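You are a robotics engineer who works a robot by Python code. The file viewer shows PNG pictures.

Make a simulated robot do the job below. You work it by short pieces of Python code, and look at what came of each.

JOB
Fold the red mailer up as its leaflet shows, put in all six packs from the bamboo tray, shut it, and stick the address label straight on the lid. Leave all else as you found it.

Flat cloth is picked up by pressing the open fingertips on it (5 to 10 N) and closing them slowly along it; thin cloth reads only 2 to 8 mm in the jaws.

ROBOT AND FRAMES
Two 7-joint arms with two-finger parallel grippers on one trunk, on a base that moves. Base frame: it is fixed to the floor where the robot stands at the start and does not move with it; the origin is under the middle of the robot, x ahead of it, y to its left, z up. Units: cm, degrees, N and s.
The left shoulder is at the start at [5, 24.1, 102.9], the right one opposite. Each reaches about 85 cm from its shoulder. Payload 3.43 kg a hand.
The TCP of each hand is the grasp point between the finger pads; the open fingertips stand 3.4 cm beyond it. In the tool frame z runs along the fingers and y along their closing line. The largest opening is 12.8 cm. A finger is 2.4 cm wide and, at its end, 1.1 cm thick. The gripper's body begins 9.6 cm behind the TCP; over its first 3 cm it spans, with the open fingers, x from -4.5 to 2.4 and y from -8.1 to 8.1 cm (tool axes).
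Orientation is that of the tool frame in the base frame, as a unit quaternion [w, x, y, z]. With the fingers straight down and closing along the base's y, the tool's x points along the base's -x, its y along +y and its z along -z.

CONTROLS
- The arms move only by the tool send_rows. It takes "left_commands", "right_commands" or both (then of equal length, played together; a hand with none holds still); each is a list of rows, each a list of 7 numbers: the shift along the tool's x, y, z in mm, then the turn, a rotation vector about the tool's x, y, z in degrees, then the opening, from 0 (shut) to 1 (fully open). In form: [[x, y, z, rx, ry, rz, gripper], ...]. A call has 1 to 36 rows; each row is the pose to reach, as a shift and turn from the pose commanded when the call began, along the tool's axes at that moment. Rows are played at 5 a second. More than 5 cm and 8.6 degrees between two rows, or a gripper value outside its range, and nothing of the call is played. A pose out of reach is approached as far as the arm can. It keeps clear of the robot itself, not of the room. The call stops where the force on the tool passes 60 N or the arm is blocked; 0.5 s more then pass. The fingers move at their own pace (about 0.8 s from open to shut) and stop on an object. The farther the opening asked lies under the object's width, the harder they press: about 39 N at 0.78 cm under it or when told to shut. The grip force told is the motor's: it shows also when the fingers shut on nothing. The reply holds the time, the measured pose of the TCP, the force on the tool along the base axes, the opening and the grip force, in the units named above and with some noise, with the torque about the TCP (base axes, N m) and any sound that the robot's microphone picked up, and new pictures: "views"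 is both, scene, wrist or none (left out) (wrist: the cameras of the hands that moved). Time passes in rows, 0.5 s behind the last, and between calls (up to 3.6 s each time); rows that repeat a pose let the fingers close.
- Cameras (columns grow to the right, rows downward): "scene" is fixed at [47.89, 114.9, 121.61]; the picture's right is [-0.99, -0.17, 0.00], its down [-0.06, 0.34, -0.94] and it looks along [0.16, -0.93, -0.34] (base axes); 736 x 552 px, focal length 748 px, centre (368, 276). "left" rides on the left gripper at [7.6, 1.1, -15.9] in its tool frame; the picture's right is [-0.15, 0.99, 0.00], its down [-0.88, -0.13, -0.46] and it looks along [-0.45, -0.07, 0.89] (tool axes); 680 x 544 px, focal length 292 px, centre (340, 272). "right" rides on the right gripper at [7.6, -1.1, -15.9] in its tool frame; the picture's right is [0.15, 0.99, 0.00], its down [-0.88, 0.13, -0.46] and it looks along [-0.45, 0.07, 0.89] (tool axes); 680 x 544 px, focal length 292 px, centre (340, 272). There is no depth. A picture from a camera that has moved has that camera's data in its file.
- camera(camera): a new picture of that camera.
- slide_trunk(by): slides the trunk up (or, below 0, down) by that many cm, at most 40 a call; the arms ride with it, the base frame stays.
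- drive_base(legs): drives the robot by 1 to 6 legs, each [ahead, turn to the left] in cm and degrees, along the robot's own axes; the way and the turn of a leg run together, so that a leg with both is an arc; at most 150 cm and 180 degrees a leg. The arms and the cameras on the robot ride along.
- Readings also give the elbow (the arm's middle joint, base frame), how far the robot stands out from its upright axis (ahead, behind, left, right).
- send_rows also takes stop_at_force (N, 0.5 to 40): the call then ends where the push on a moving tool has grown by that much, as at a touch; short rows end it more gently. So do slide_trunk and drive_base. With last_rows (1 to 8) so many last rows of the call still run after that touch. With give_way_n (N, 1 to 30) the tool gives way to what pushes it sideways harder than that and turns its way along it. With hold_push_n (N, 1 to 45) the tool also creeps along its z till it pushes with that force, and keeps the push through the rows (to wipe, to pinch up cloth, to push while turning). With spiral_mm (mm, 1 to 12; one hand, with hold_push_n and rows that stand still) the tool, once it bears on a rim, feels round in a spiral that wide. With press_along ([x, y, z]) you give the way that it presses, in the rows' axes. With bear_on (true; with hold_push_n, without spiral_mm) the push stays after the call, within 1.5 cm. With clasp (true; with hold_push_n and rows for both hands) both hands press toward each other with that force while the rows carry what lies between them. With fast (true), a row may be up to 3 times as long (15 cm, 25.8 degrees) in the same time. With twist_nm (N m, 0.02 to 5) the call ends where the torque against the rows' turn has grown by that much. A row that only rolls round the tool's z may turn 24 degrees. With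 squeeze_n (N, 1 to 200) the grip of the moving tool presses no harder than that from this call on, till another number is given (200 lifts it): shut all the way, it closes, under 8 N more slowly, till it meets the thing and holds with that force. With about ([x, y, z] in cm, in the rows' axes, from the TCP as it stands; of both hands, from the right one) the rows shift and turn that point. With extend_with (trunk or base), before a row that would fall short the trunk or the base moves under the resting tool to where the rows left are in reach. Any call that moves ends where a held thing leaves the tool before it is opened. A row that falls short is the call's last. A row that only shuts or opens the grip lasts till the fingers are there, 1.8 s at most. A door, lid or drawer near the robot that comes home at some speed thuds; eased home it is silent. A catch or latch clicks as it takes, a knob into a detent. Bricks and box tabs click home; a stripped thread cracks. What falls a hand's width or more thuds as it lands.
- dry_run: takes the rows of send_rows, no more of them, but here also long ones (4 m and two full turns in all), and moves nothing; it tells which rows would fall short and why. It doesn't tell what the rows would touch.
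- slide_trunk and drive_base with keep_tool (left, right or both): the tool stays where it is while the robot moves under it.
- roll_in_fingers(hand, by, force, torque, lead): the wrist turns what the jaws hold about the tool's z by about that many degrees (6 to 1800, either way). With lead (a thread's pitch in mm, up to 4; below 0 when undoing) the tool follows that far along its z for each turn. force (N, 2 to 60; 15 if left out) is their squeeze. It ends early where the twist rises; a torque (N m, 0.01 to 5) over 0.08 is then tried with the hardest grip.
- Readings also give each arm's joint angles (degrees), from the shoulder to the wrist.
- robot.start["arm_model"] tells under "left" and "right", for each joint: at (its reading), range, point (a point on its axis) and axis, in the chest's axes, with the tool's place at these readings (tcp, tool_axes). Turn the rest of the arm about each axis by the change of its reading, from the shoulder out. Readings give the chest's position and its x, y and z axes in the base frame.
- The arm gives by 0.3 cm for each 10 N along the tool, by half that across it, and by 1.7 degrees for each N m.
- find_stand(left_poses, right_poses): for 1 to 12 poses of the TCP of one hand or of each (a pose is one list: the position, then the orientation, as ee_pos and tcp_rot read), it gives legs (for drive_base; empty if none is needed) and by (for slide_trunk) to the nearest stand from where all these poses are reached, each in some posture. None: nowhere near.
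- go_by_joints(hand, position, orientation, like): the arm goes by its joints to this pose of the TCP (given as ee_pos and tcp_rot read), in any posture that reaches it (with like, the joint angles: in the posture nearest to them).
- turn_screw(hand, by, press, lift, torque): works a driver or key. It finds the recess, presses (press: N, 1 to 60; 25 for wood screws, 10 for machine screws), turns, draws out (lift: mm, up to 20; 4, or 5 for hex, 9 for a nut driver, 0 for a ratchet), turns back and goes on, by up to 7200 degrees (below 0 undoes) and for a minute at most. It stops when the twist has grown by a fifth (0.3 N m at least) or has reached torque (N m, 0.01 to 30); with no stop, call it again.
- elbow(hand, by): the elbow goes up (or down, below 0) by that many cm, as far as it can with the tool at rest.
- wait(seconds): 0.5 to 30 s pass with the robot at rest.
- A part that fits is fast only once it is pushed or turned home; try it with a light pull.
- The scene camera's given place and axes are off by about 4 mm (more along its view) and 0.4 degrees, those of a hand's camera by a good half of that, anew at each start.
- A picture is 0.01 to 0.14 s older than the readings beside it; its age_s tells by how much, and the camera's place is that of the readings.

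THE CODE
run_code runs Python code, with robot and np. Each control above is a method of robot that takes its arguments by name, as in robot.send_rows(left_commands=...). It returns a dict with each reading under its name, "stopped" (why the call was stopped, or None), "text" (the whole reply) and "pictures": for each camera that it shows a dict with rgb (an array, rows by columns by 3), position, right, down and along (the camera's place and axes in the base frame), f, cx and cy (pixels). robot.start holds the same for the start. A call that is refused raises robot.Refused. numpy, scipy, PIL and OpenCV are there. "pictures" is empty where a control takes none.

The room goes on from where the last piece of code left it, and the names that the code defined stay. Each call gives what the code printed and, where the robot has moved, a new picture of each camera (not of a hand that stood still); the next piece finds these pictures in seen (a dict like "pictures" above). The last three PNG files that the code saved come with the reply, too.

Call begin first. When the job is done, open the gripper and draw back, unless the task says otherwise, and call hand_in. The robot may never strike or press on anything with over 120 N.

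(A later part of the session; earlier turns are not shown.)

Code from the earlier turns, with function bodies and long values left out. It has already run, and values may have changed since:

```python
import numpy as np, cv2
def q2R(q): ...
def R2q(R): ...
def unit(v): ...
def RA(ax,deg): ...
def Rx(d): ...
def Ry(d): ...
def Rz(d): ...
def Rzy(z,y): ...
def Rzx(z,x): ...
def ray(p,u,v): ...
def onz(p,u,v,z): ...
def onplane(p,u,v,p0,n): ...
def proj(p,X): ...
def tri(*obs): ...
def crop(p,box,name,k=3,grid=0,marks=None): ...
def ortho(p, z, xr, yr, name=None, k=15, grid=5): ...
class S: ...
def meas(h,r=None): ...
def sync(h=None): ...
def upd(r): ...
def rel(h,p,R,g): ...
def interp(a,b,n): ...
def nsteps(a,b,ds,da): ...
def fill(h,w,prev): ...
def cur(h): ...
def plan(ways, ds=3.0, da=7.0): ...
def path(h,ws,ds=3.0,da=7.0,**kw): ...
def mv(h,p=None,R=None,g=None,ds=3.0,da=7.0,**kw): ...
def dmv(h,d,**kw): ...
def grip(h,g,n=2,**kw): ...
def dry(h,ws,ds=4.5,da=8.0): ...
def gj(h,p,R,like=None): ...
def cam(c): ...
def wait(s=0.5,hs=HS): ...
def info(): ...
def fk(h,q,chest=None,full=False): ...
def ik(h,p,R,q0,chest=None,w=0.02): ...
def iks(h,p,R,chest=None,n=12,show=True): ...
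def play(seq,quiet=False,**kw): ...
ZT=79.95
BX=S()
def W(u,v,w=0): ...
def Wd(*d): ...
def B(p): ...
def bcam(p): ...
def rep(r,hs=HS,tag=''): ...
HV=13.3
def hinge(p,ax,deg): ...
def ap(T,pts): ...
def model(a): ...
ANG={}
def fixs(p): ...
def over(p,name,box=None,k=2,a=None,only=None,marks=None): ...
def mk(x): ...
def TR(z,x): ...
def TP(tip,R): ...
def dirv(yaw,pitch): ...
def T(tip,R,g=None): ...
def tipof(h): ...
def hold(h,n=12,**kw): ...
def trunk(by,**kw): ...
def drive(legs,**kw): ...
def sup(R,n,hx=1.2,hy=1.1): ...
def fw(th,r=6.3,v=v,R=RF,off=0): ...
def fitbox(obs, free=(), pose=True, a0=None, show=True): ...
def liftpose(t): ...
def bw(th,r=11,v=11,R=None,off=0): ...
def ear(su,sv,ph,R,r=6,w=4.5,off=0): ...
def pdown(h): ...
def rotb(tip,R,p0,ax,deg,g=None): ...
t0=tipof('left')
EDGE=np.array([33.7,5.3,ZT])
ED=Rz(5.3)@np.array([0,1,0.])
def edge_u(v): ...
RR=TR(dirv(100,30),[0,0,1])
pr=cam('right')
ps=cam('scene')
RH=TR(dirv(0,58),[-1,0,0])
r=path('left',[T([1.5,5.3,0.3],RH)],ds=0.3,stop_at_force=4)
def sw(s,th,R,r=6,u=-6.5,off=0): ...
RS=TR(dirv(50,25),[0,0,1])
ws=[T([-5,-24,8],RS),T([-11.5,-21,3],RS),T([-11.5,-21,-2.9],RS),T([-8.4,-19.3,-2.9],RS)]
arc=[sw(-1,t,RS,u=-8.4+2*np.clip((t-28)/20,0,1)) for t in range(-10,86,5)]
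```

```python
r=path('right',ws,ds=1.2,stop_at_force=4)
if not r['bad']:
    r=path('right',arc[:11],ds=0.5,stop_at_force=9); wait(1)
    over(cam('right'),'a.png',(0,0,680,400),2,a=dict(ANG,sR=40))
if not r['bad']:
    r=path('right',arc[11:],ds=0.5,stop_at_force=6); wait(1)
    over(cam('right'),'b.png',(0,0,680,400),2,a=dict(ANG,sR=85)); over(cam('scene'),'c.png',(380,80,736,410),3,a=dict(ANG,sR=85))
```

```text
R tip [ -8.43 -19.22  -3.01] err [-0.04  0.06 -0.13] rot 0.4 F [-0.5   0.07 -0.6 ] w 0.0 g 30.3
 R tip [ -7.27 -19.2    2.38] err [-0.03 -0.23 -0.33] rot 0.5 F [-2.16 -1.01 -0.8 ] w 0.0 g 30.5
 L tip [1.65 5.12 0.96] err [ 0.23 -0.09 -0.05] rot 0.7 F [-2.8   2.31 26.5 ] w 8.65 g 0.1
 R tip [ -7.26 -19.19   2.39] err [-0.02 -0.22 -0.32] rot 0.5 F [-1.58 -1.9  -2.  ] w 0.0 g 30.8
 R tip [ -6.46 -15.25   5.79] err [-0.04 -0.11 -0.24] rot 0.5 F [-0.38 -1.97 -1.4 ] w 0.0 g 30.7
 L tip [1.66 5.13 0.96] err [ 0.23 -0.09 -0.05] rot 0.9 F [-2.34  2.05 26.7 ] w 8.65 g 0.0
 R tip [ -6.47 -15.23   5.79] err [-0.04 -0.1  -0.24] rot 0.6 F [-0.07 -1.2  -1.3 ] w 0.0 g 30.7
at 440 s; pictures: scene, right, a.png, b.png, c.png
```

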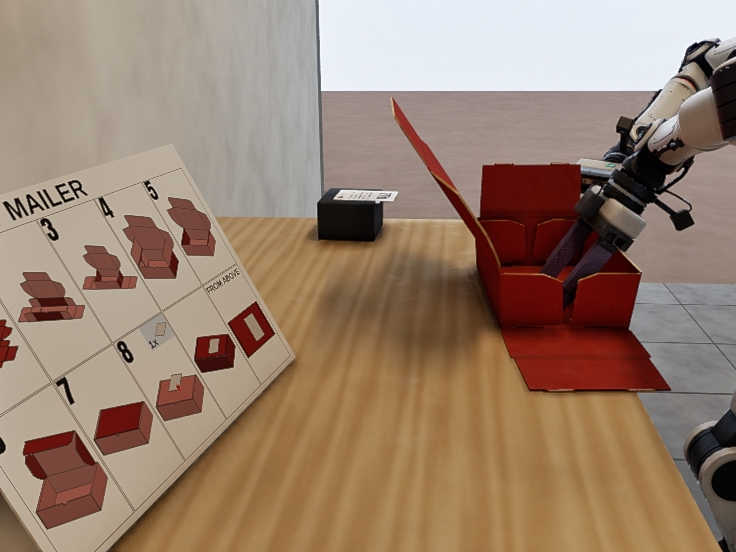

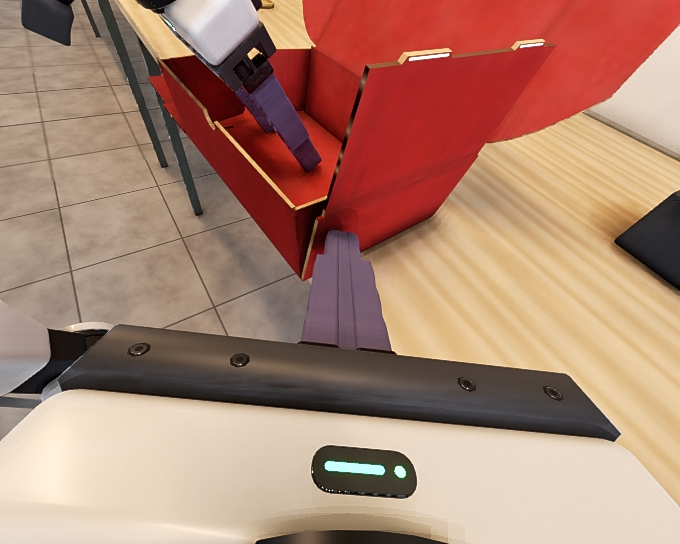

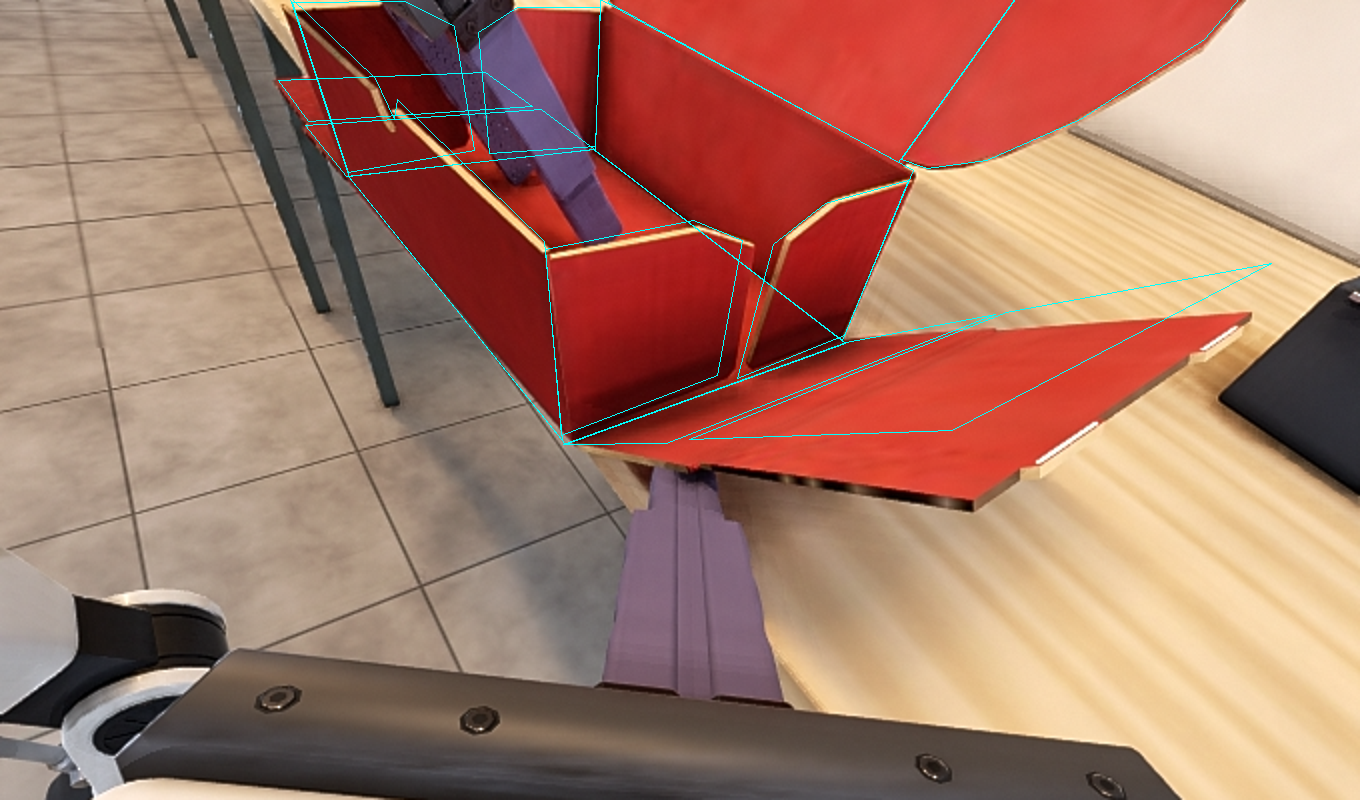

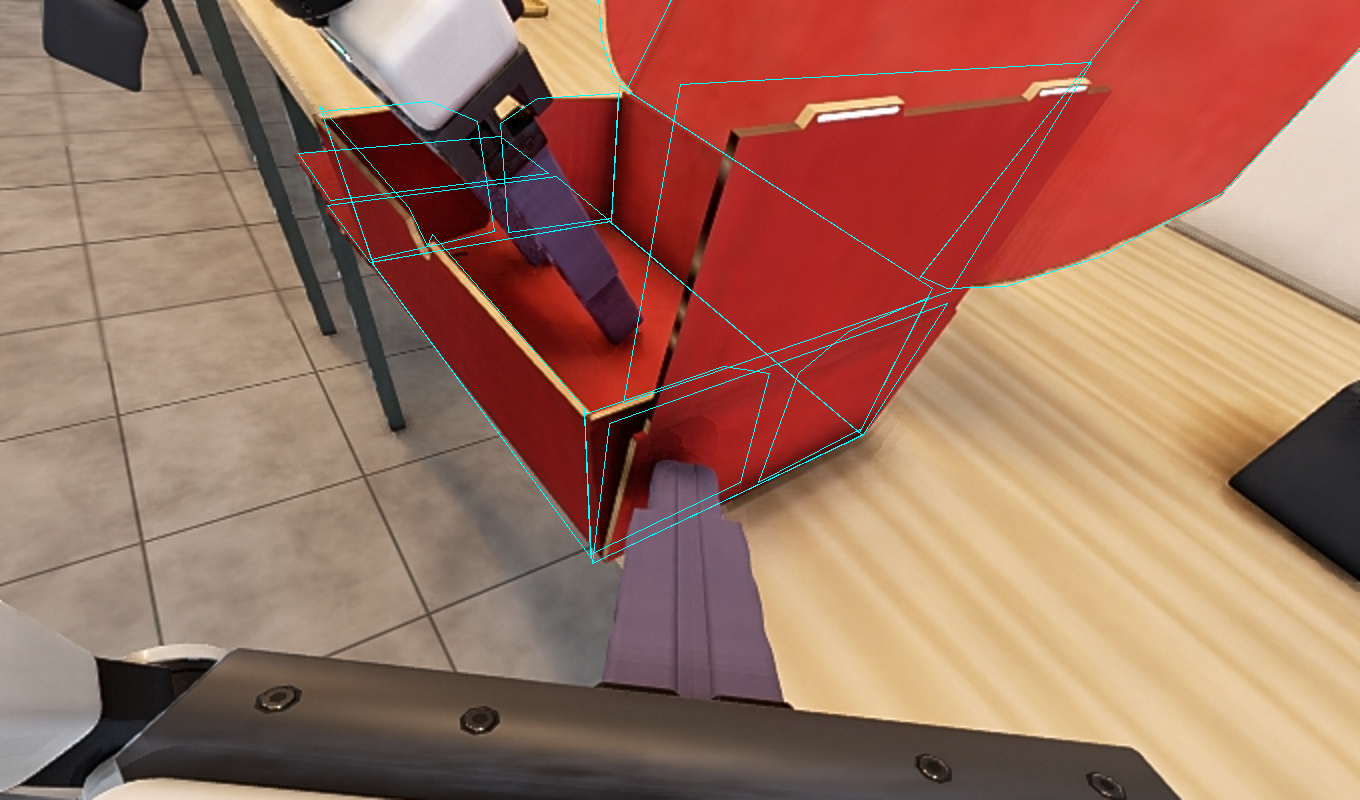

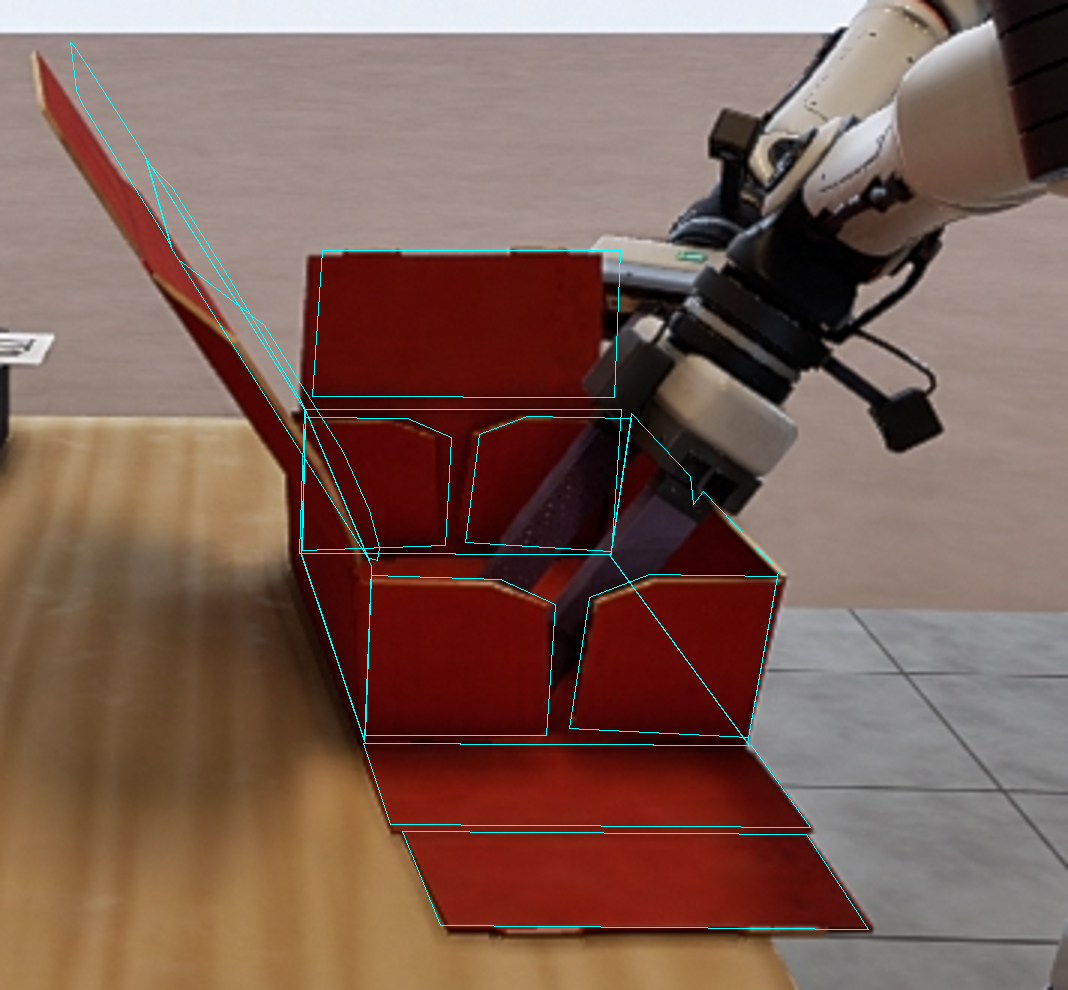

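```python
r=path('right',[sw(-1,t,RS,u=-6.4) for t in range(88,104,2)],ds=0.15,stop_at_force=4); wait(1)
pr1=cam('right'); over(pr1,'a.png',(0,0,680,400),2,a=dict(ANG,sR=90))
r=path('right',[sw(-1,t,RS,u=-6.4) for t in range(85,39,-5)],ds=0.7)
r=path('right',[T([-12,-22,5],RS),T([-13,-25,13],RS)],ds=1.5)
pr=cam('right');ps=cam('scene'); ANG['sR']=55
over(pr,'b.png',(0,0,680,400),2); over(ps,'c.png',(380,80,736,410),3)
```

```text
 R tip [ -6.49 -14.25   5.84] err [ 0.08 -1.24 -0.4 ] rot 0.4 F [ 0.32 -2.77 -0.8 ] w 0.0 g 30.3
   !! stopped in row 13 (right hand): the force on the tool changed by as much as was asked; the commanded pose now lies on the row's line, as far along as the tool got
 L tip [1.67 5.13 0.96] err [ 0.24 -0.09 -0.05] rot 0.9 F [-1.53  3.45 26.9 ] w 8.65 g 0.1
 R tip [ -6.5  -14.25   5.83] err [-0.01  0.   -0.01] rot 0.0 F [ 0.19 -2.25 -0.7 ] w 0.0 g 30.3
 R tip [ -6.57 -18.82   2.83] err [-0.19  0.14  0.12] rot 0.2 F [1.53 0.09 0.1 ] w 0.0 g 30.6
 R tip [-12.89 -24.78  13.23] err [0.08 0.24 0.23] rot 0.2 F [ 0.88 -0.22 -0.3 ] w 0.0 g 30.4
at 450 s; pictures: scene, right, a.png, b.png, c.png
```

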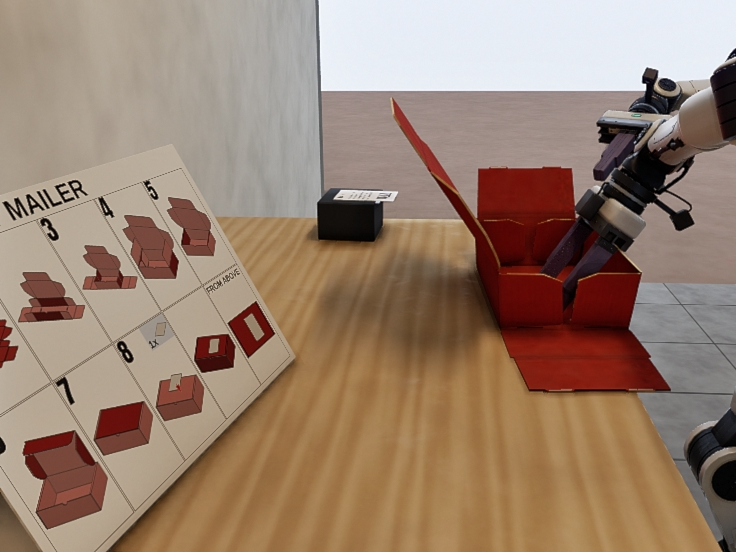

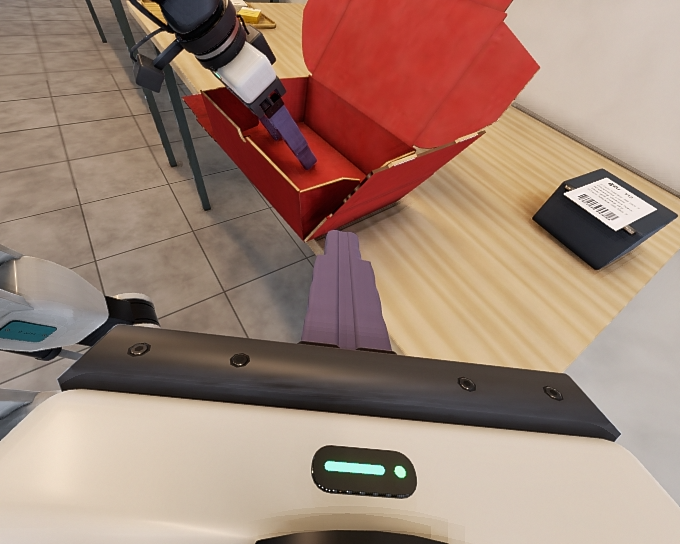

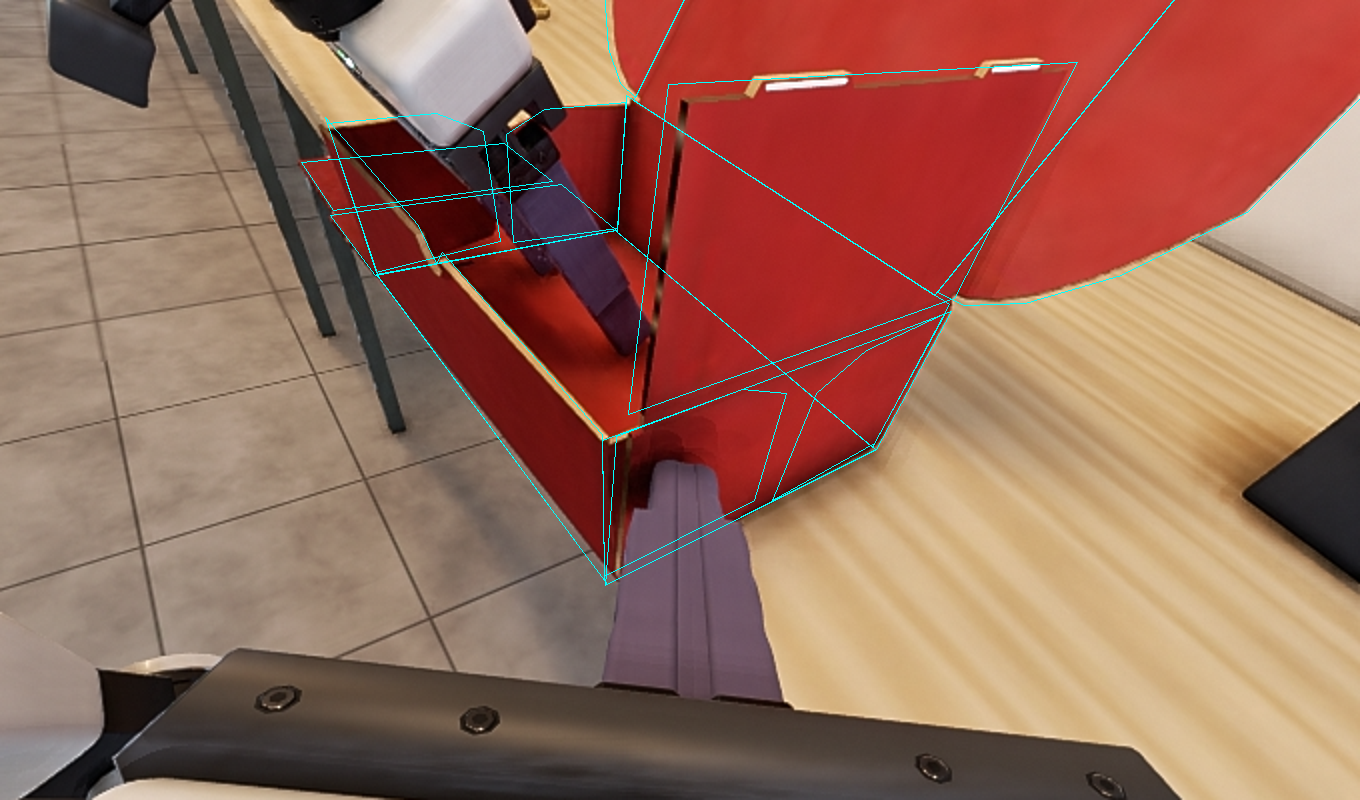

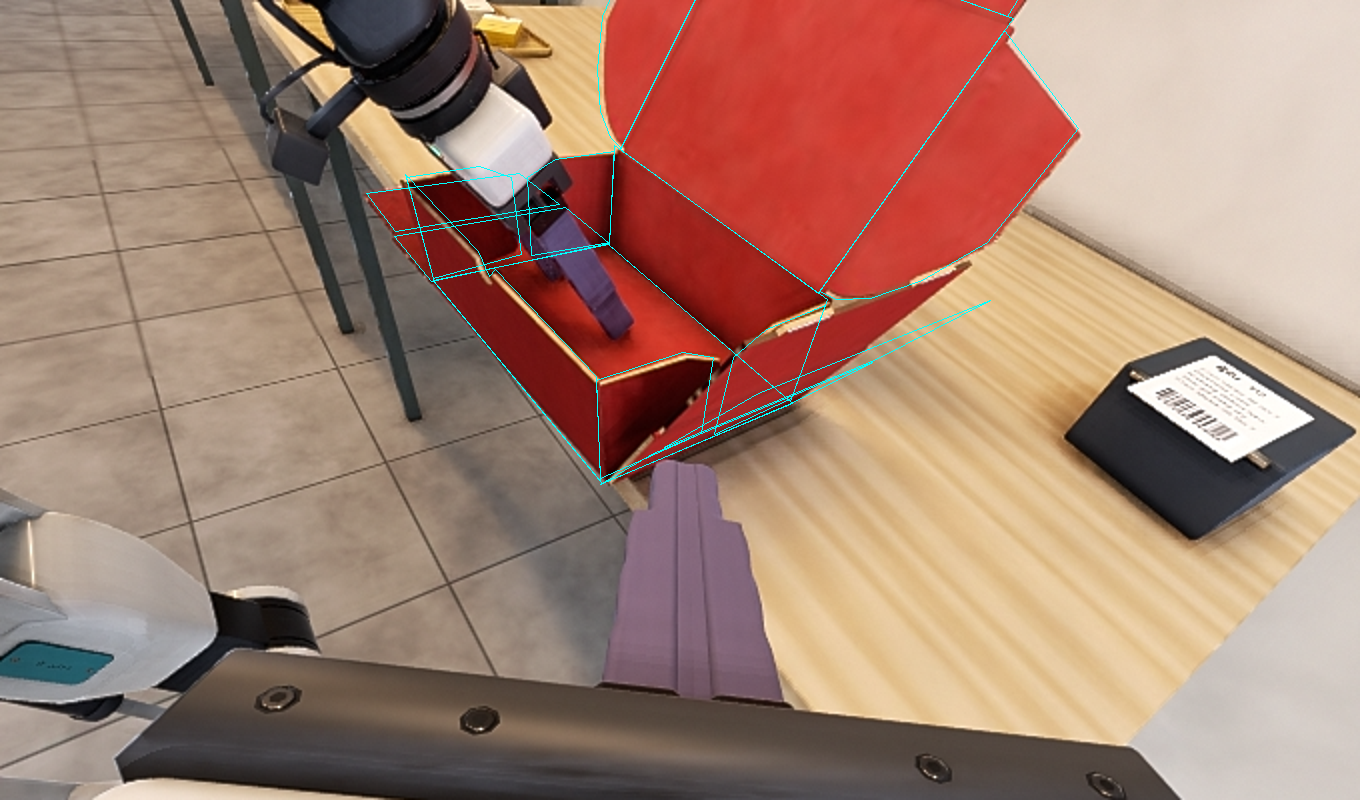

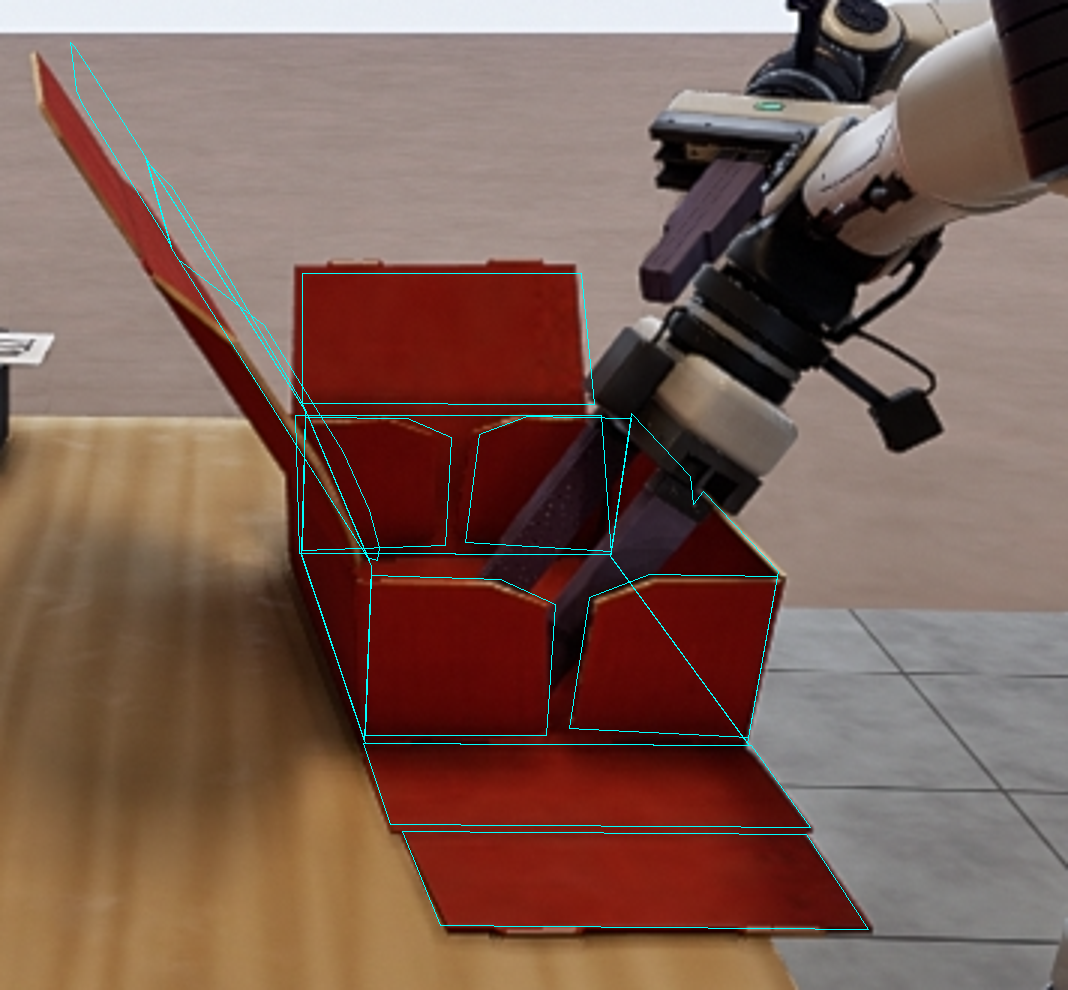

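```python
TH=0.15
S3=lambda x,y:(380+x/3,80+y/3)
fitbox([(pr,598/2,381/2,'efR',4),(pr,828/2,298/2,'ebR',4),(pr,405/2,181/2,'efL',4),(pr,616/2,152/2,'ebL',4),(ps,*S3(441,931),(8.1,30.4,.15)),(ps,*S3(872,930),(-8.1,30.4,.15)),(ps,*S3(295,265),'iR',2),(ps,*S3(578,266),'iR',1),(pr,970/2,263/2,'iR',2),(ps,*S3(784,580),'efL',4),(ps,*S3(363,580),'ebL',4),(pr,606/2,479/2,(-8.75,-13.2,0.1))],free=('sR','f','b'))
def roll(s,th,rho,pitch,d=None,r=5.7,u=0,c=0.1,off=0,xs=-1):
    t=np.radians(th); ang=np.radians(th-90)
    def rot(p):
        return np.array([p[0]*np.cos(ang)+p[1]*np.sin(ang),-p[0]*np.sin(ang)+p[1]*np.cos(ang)])
    q=np.radians(rho); P=np.radians(pitch)
    Bp=np.array([0,8.3])+0.7*np.array([np.sin(q/2),np.cos(q/2)])+r*np.array([np.sin(q),np.cos(q)])+(0.15+off)*np.array([-np.cos(q),np.sin(q)])
    Bp=rot(Bp)+[0,0.15]
    if d is None: d=(Bp[0]+0.15+c)/np.sin(P)
    yd=np.array([np.sin(P),np.cos(P)]); C=Bp-d/2*yd
    R=TR([0,-s*np.cos(P),-np.sin(P)],[xs,0,0])
    return T([u,s*(HV-C[0]),C[1]],R,float(np.clip(d/12.8,0,1)))
def show(w): print(B(w[0]+3.4*w[1][:,2]),'open %.2f'%(w[2]*12.8))
s=-1
app=[T([-10,-33,14],TR(dirv(75,25),[-0.7,0,0.7]),0.7),roll(s,45,0,22,d=9,off=2.5),roll(s,58,0,22,d=9,off=0.6)]
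seqA=[roll(s,60+30*k,25*k,22,d=9) for k in np.linspace(0,1,7)]
PR=[(35,24),(45,29),(55,35),(65,42),(75,49),(85,57),(95,66),(105,75),(115,82),(125,87),(135,90),(145,90),(155,90),(165,90)]
seqB=[roll(s,90,a,p,d=9 if a<70 else None) for a,p in PR]
for w in app+seqA[::3]+seqB: show(w)
dry('right',app+seqA[::3]+seqB)
```

```text
o [39.69  5.56 79.95] yaw 8.77 {'sR': 61.6, 'f': 84.3, 'b': 87.2} res [-0.3 -0.7 -0.   1.4 -0.7 -1.   0.  -1.   0.9  0.2 -0.4  0.8  0.4  0.1  0.2 -0.5  2.  -0.9 -0.4  0.3 -0.2  0.3 -0.4  0.3]
[-10. -33.  14.] open 8.96
[  0.   -27.25   4.5 ] open 9.00
[  0.   -23.41   8.05] open 9.00
[ -0.   -22.47   8.63] open 9.00
[  0.   -17.64  10.37] open 9.00
[  0.   -12.56  10.19] open 9.00
[ -0.   -11.77   9.76] open 9.00
[  0.   -11.29   9.3 ] open 9.00
[ -0.   -10.97   8.78] open 9.00
[ -0.   -10.83   8.24] open 9.00
[  0.   -10.48   7.96] open 8.14
[ -0.   -10.36   7.54] open 7.62
[ -0.   -10.32   7.14] open 7.07
[  0.   -10.38   6.7 ] open 6.57
[  0.   -10.52   6.13] open 6.13
[  0.   -10.74   5.48] open 5.63
[ -0.   -11.03   4.79] open 5.03
[  0.   -11.4    4.08] open 4.31
[  0.   -11.81   3.5 ] open 3.48
[  0.   -12.27   3.07] open 2.56
every row is in reach
at 450 s; pictures: scene
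```

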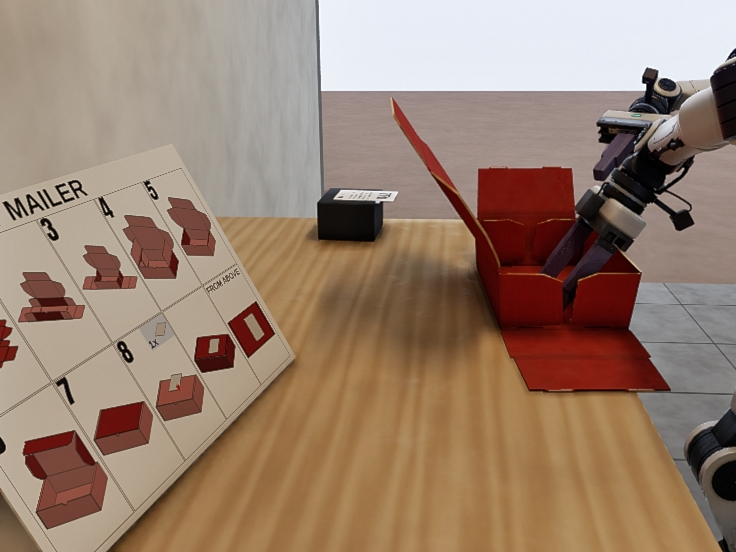

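```python
def stepped(h,ws,ds=0.5,da=4):
    out=[]; prev=cur(h)
    for w in ws:
        tg=fill(h,w,prev); seg=interp(prev,tg,nsteps(prev,tg,ds,da))
        if abs(tg[2]-prev[2])>1e-3:
            seg=[(p,R,prev[2]) for p,R,g in seg[:-1]]+[seg[-1]]*2
        out+=seg; prev=tg
    return {h:out}
R22=roll(s,58,0,22,d=9)[1]
r=path('right',[app[0],T([-3,-30,11.5],R22,9/12.8),app[2]],ds=1.5,stop_at_force=4)
if not r['bad']:
    r=path('right',seqA,ds=0.6,stop_at_force=8); wait(0.5)
    over(cam('right'),'a.png',(0,0,680,400),2,a=dict(ANG,sR=90,rR=25))
if not r['bad']:
    seqB=[roll(s,90,a,p,d=9 if a<70 else None,c=0.2) for a,p in PR]
    r=play(stepped('right',seqB[:7]),stop_at_force=10); wait(0.5)
    over(cam('right'),'b.png',(0,0,680,400),2,a=dict(ANG,sR=90,rR=95)); over(cam('left'),'c.png',(0,0,680,400),2,a=dict(ANG,sR=90,rR=95))
```

```text
R tip [  0.04 -23.18   8.21] err [0.   0.23 0.15] rot 0.2 F [ 0.16  0.38 -0.1 ] w 8.96 g 0.1
 R tip [  0.06 -12.46  10.4 ] err [0.06 0.1  0.2 ] rot 0.4 F [-0.24 -1.58  1.  ] w 8.95 g 0.0
 L tip [1.36 4.77 0.96] err [ 0.25 -0.09 -0.05] rot 0.7 F [-2.11  0.73 27.7 ] w 8.65 g 0.1
 R tip [  0.08 -12.46  10.42] err [0.08 0.11 0.22] rot 0.4 F [ 0.02 -1.82 -0.1 ] w 8.96 g 0.0
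 R tip [  0.03 -10.22   7.5 ] err [0.   0.15 0.38] rot 0.2 F [-0.03  1.12  2.5 ] w 7.22 g 0.2
 L tip [1.36 4.77 0.96] err [ 0.25 -0.09 -0.05] rot 0.7 F [-1.88  1.6  27.  ] w 8.65 g 0.1
 R tip [  0.01 -10.22   7.48] err [-0.02  0.14  0.36] rot 0.4 F [0.68 0.5  2.2 ] w 7.22 g 0.8
at 471 s; pictures: scene, right, a.png, b.png, c.png
```

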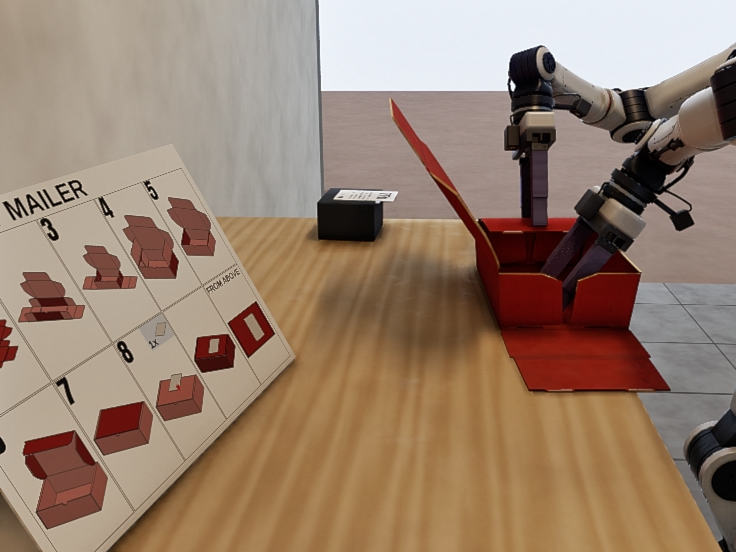

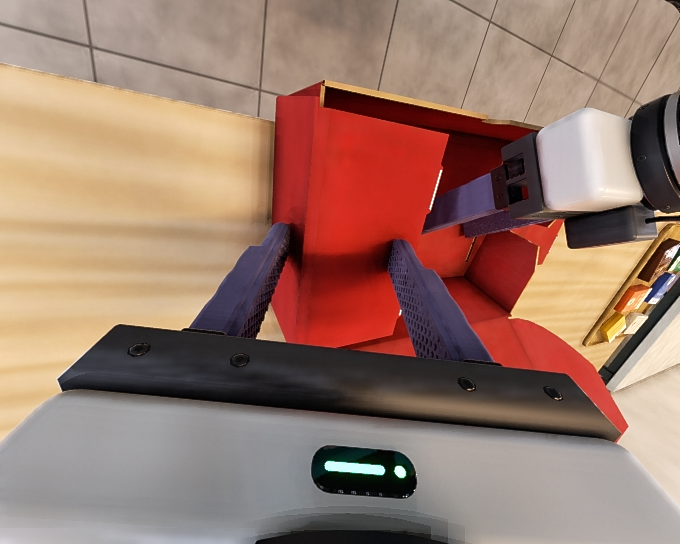

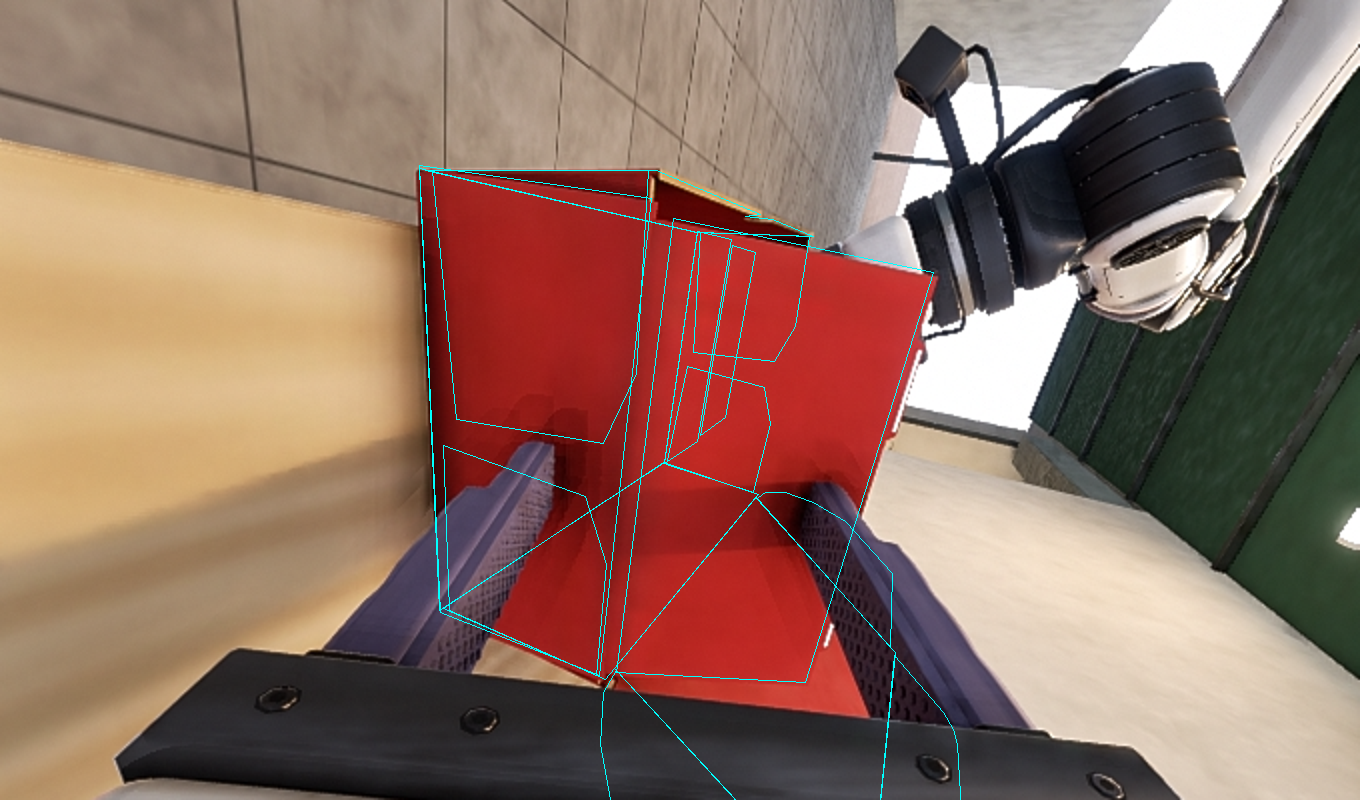

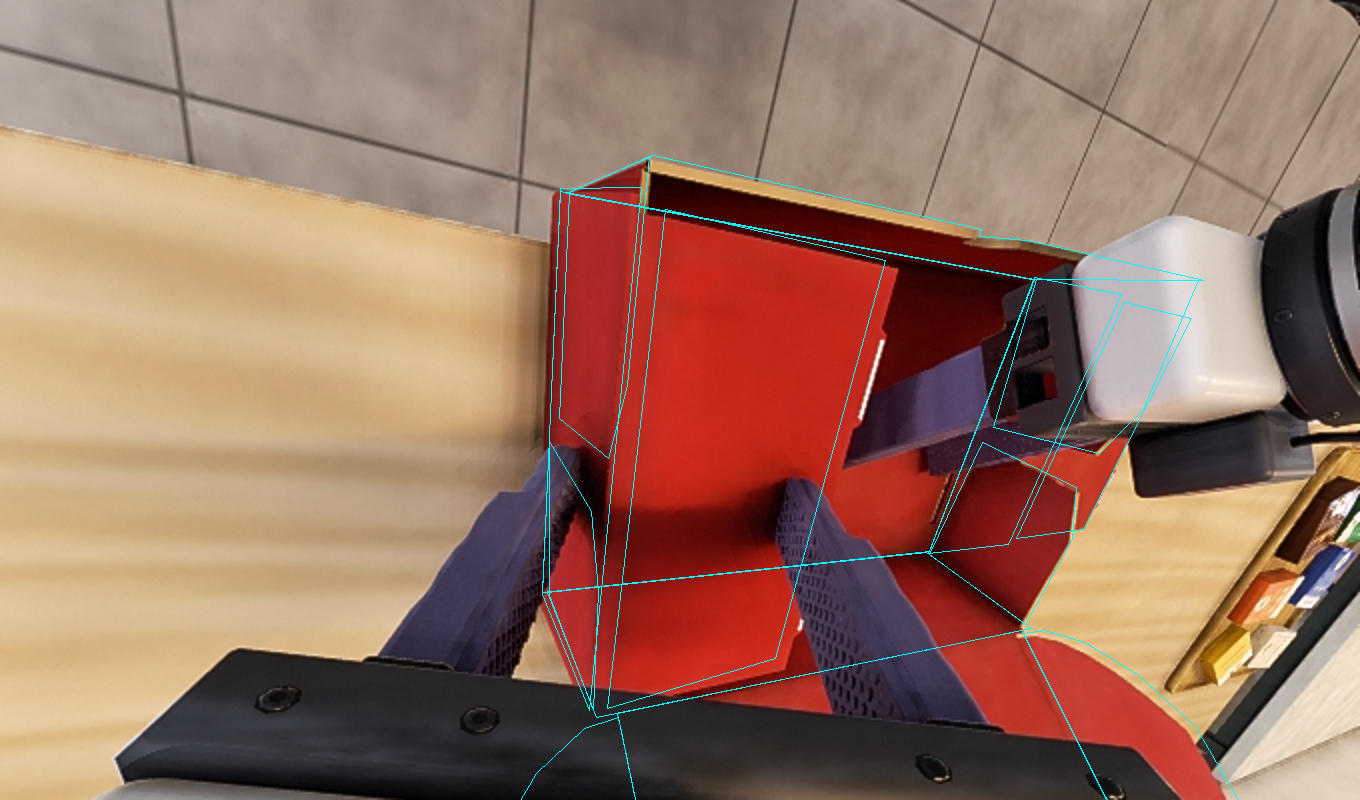

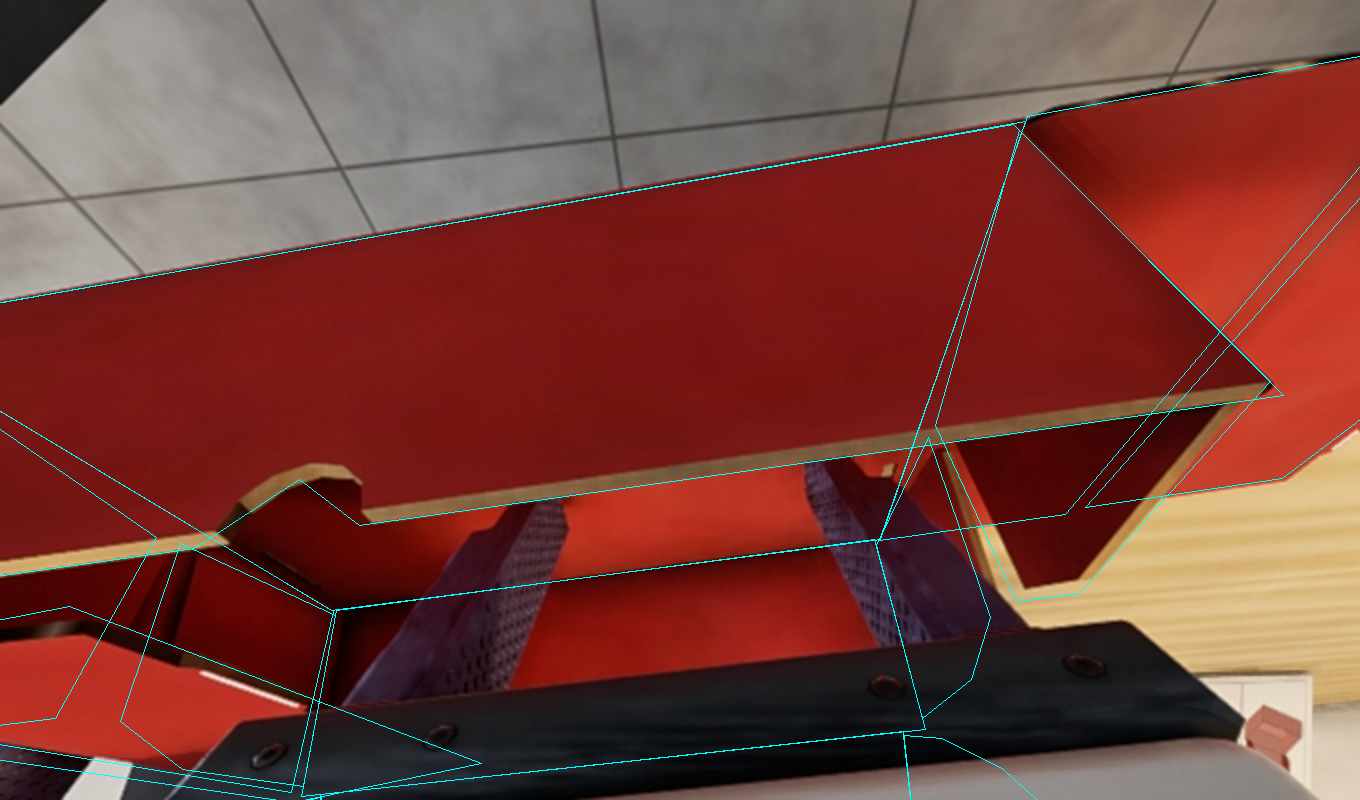

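```python
r=play(stepped('right',seqB[7:11]),stop_at_force=12); wait(0.5)
over(cam('right'),'a.png',(0,0,680,400),2,a=dict(ANG,sR=90,rR=135))
if not r['bad']:
    r=play(stepped('right',seqB[11:]),stop_at_force=12); wait(0.5)
    over(cam('right'),'b.png',(0,0,680,400),2,a=dict(ANG,sR=90,rR=165)); crop(cam('scene'),(440,150,700,350),'c.png',4)
```

```text
R tip [  0.03 -10.94   5.21] err [0.   0.14 0.42] rot 0.3 F [-0.76  0.32  2.7 ] w 5.14 g 0.8
 L tip [1.36 4.77 0.96] err [ 0.25 -0.09 -0.05] rot 0.7 F [-1.55  1.76 26.5 ] w 8.65 g 0.1
 R tip [  0.04 -10.95   5.17] err [0.01 0.12 0.38] rot 0.4 F [0.78 0.49 2.6 ] w 5.14 g 0.5
 R tip [  0.02 -12.04   3.38] err [-0.01  0.26  0.31] rot 0.4 F [ 0.25 -0.34  1.6 ] w 2.74 g 1.9
 L tip [1.37 4.76 0.96] err [ 0.26 -0.09 -0.05] rot 0.6 F [-2.39  1.58 26.8 ] w 8.65 g 0.2
 R tip [  0.02 -12.07   3.37] err [-0.01  0.24  0.3 ] rot 0.3 F [ 0.96 -0.35  2.  ] w 2.68 g 2.0
at 477 s; pictures: scene, right, a.png, b.png, c.png
```

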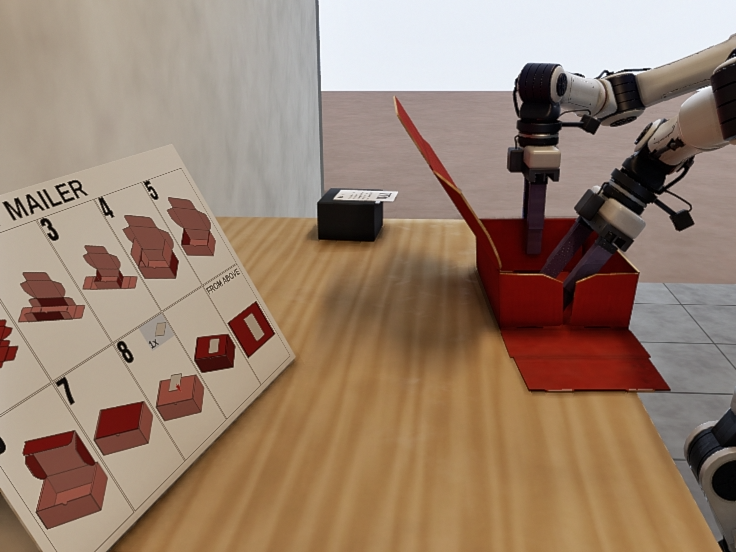

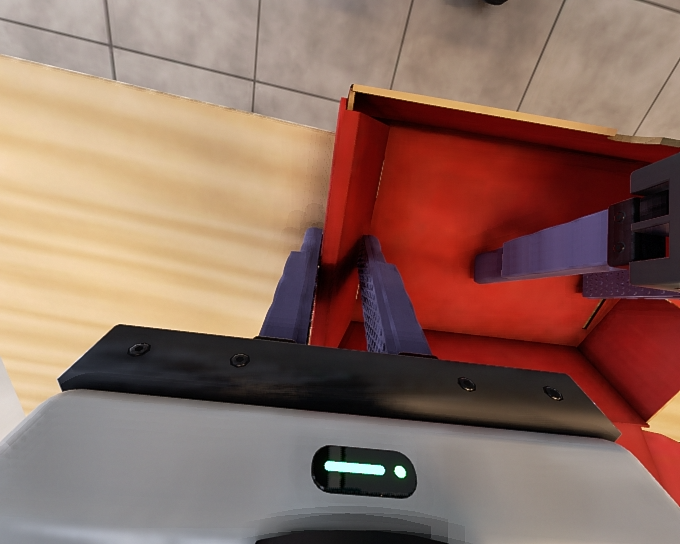

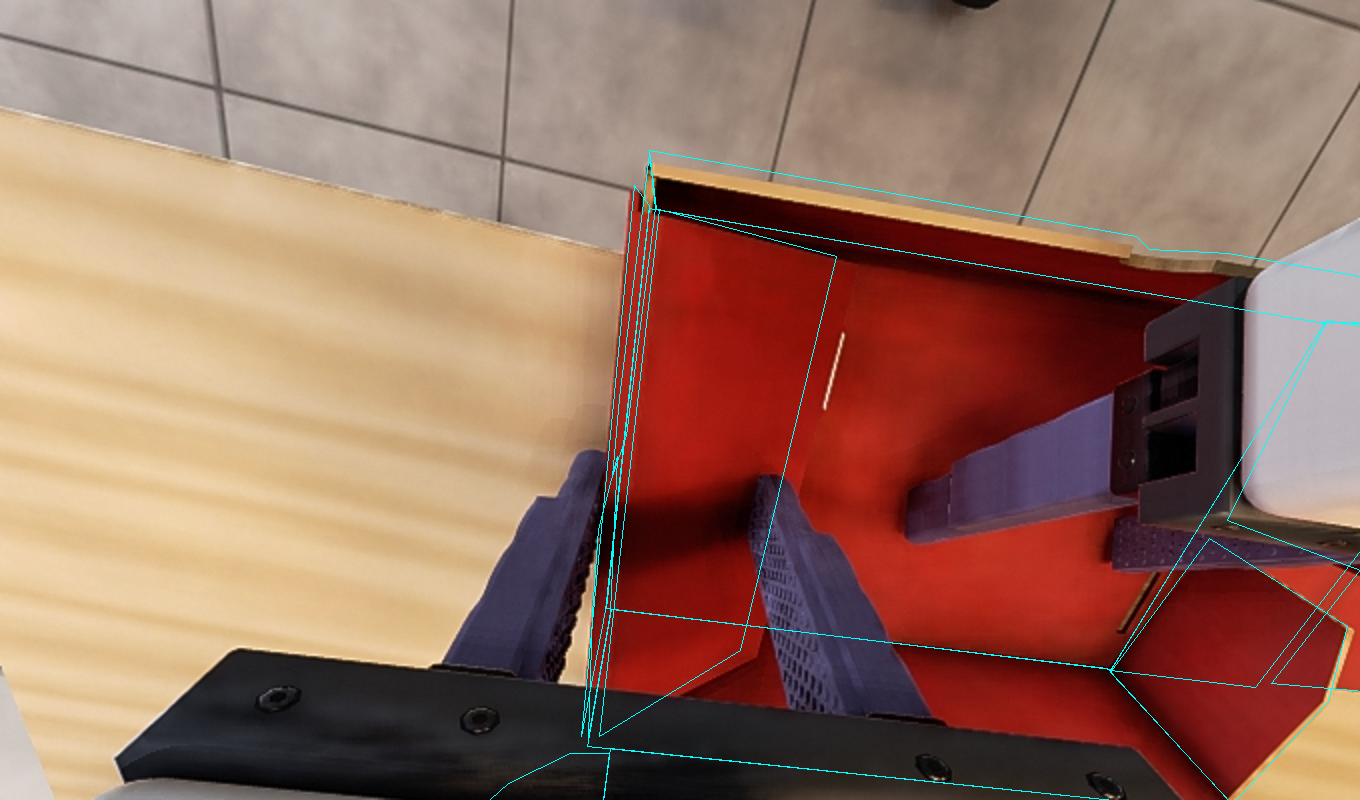

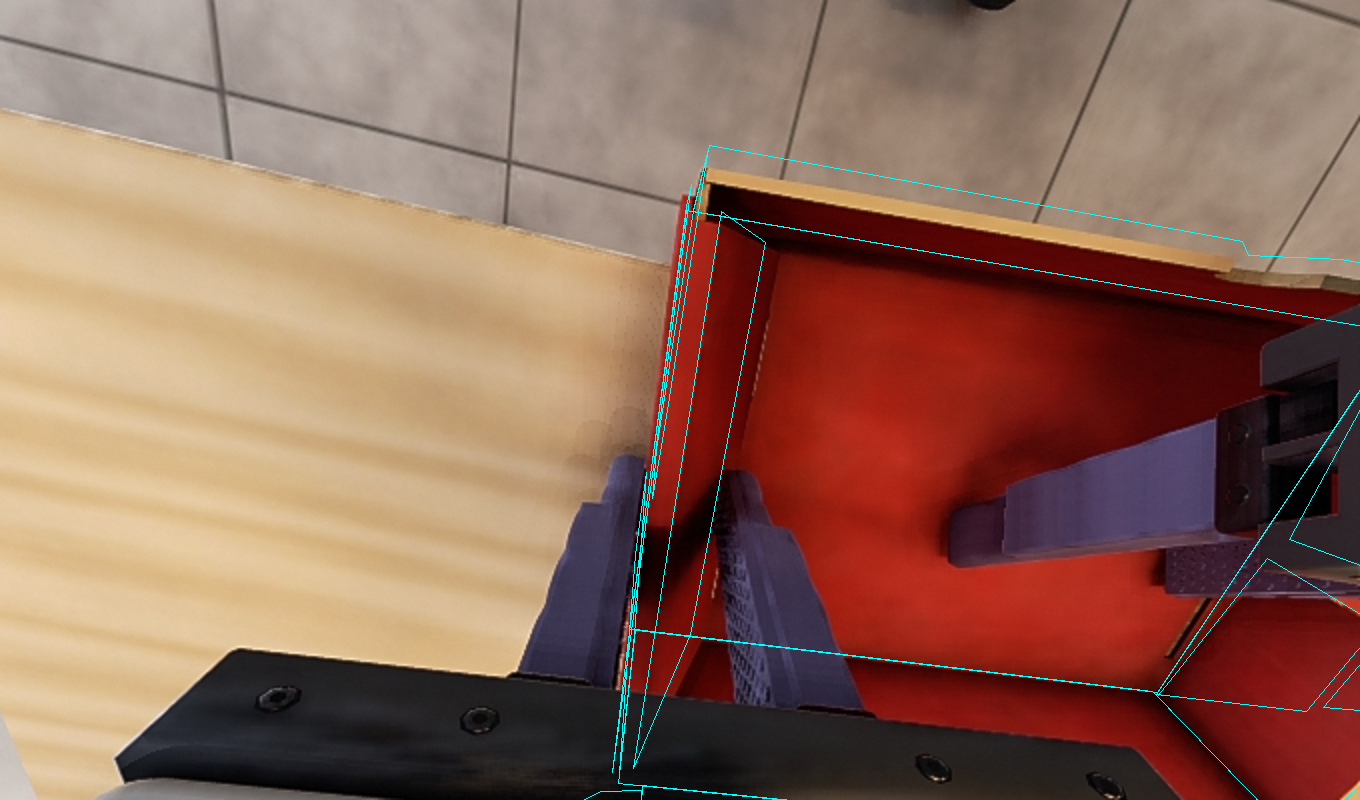

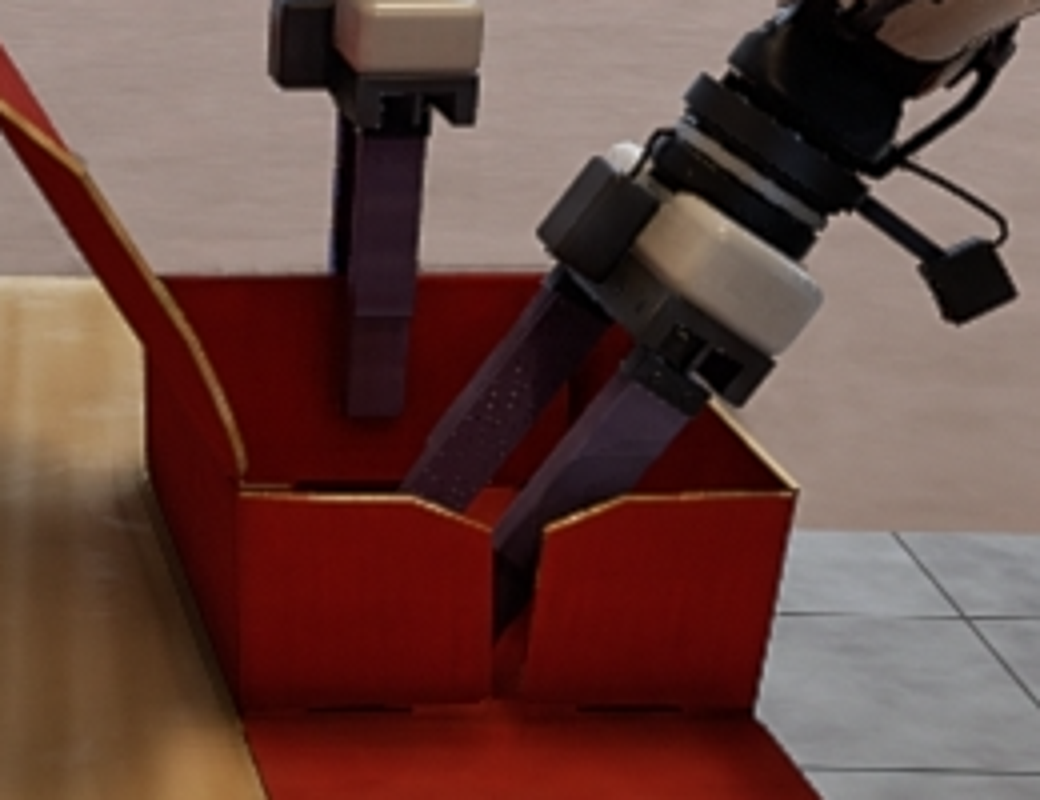

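```python
RV=seqB[-1][1]
r=play(stepped('right',[T([0,-12.65,2.6],RV,1.95/12.8),T([0,-12.95,2.4],RV,1.4/12.8)]),stop_at_force=12); wait(0.5)
if not r['bad']:
    r=play(stepped('right',[T([0,-13.15,2.4],RV,0.6/12.8)]),squeeze_n=30); print(r['text'][-400:]); r=grip('right',0.6/12.8,5); wait(0.5)
crop(cam('right'),(200,50,600,380),'a.png',3)
```

```text
R tip [  0.06 -12.45   3.25] err [-0.01  0.38  0.85] rot 2.1 F [-1.87 -1.63  1.6 ] w 1.9 g 21.4
   !! stopped in row 5 (right hand): the force on the tool changed by as much as was asked; the commanded pose now lies on the row's line, as far along as the tool got
 L tip [1.36 4.76 0.96] err [ 0.25 -0.09 -0.05] rot 0.6 F [-2.24  1.86 27.6 ] w 8.65 g 0.2
 R tip [  0.06 -12.45   3.25] err [0. 0. 0.] rot 0.0 F [-2.49 -1.74  2.5 ] w 1.9 g 21.6
at 479 s; pictures: scene, right, a.png
```

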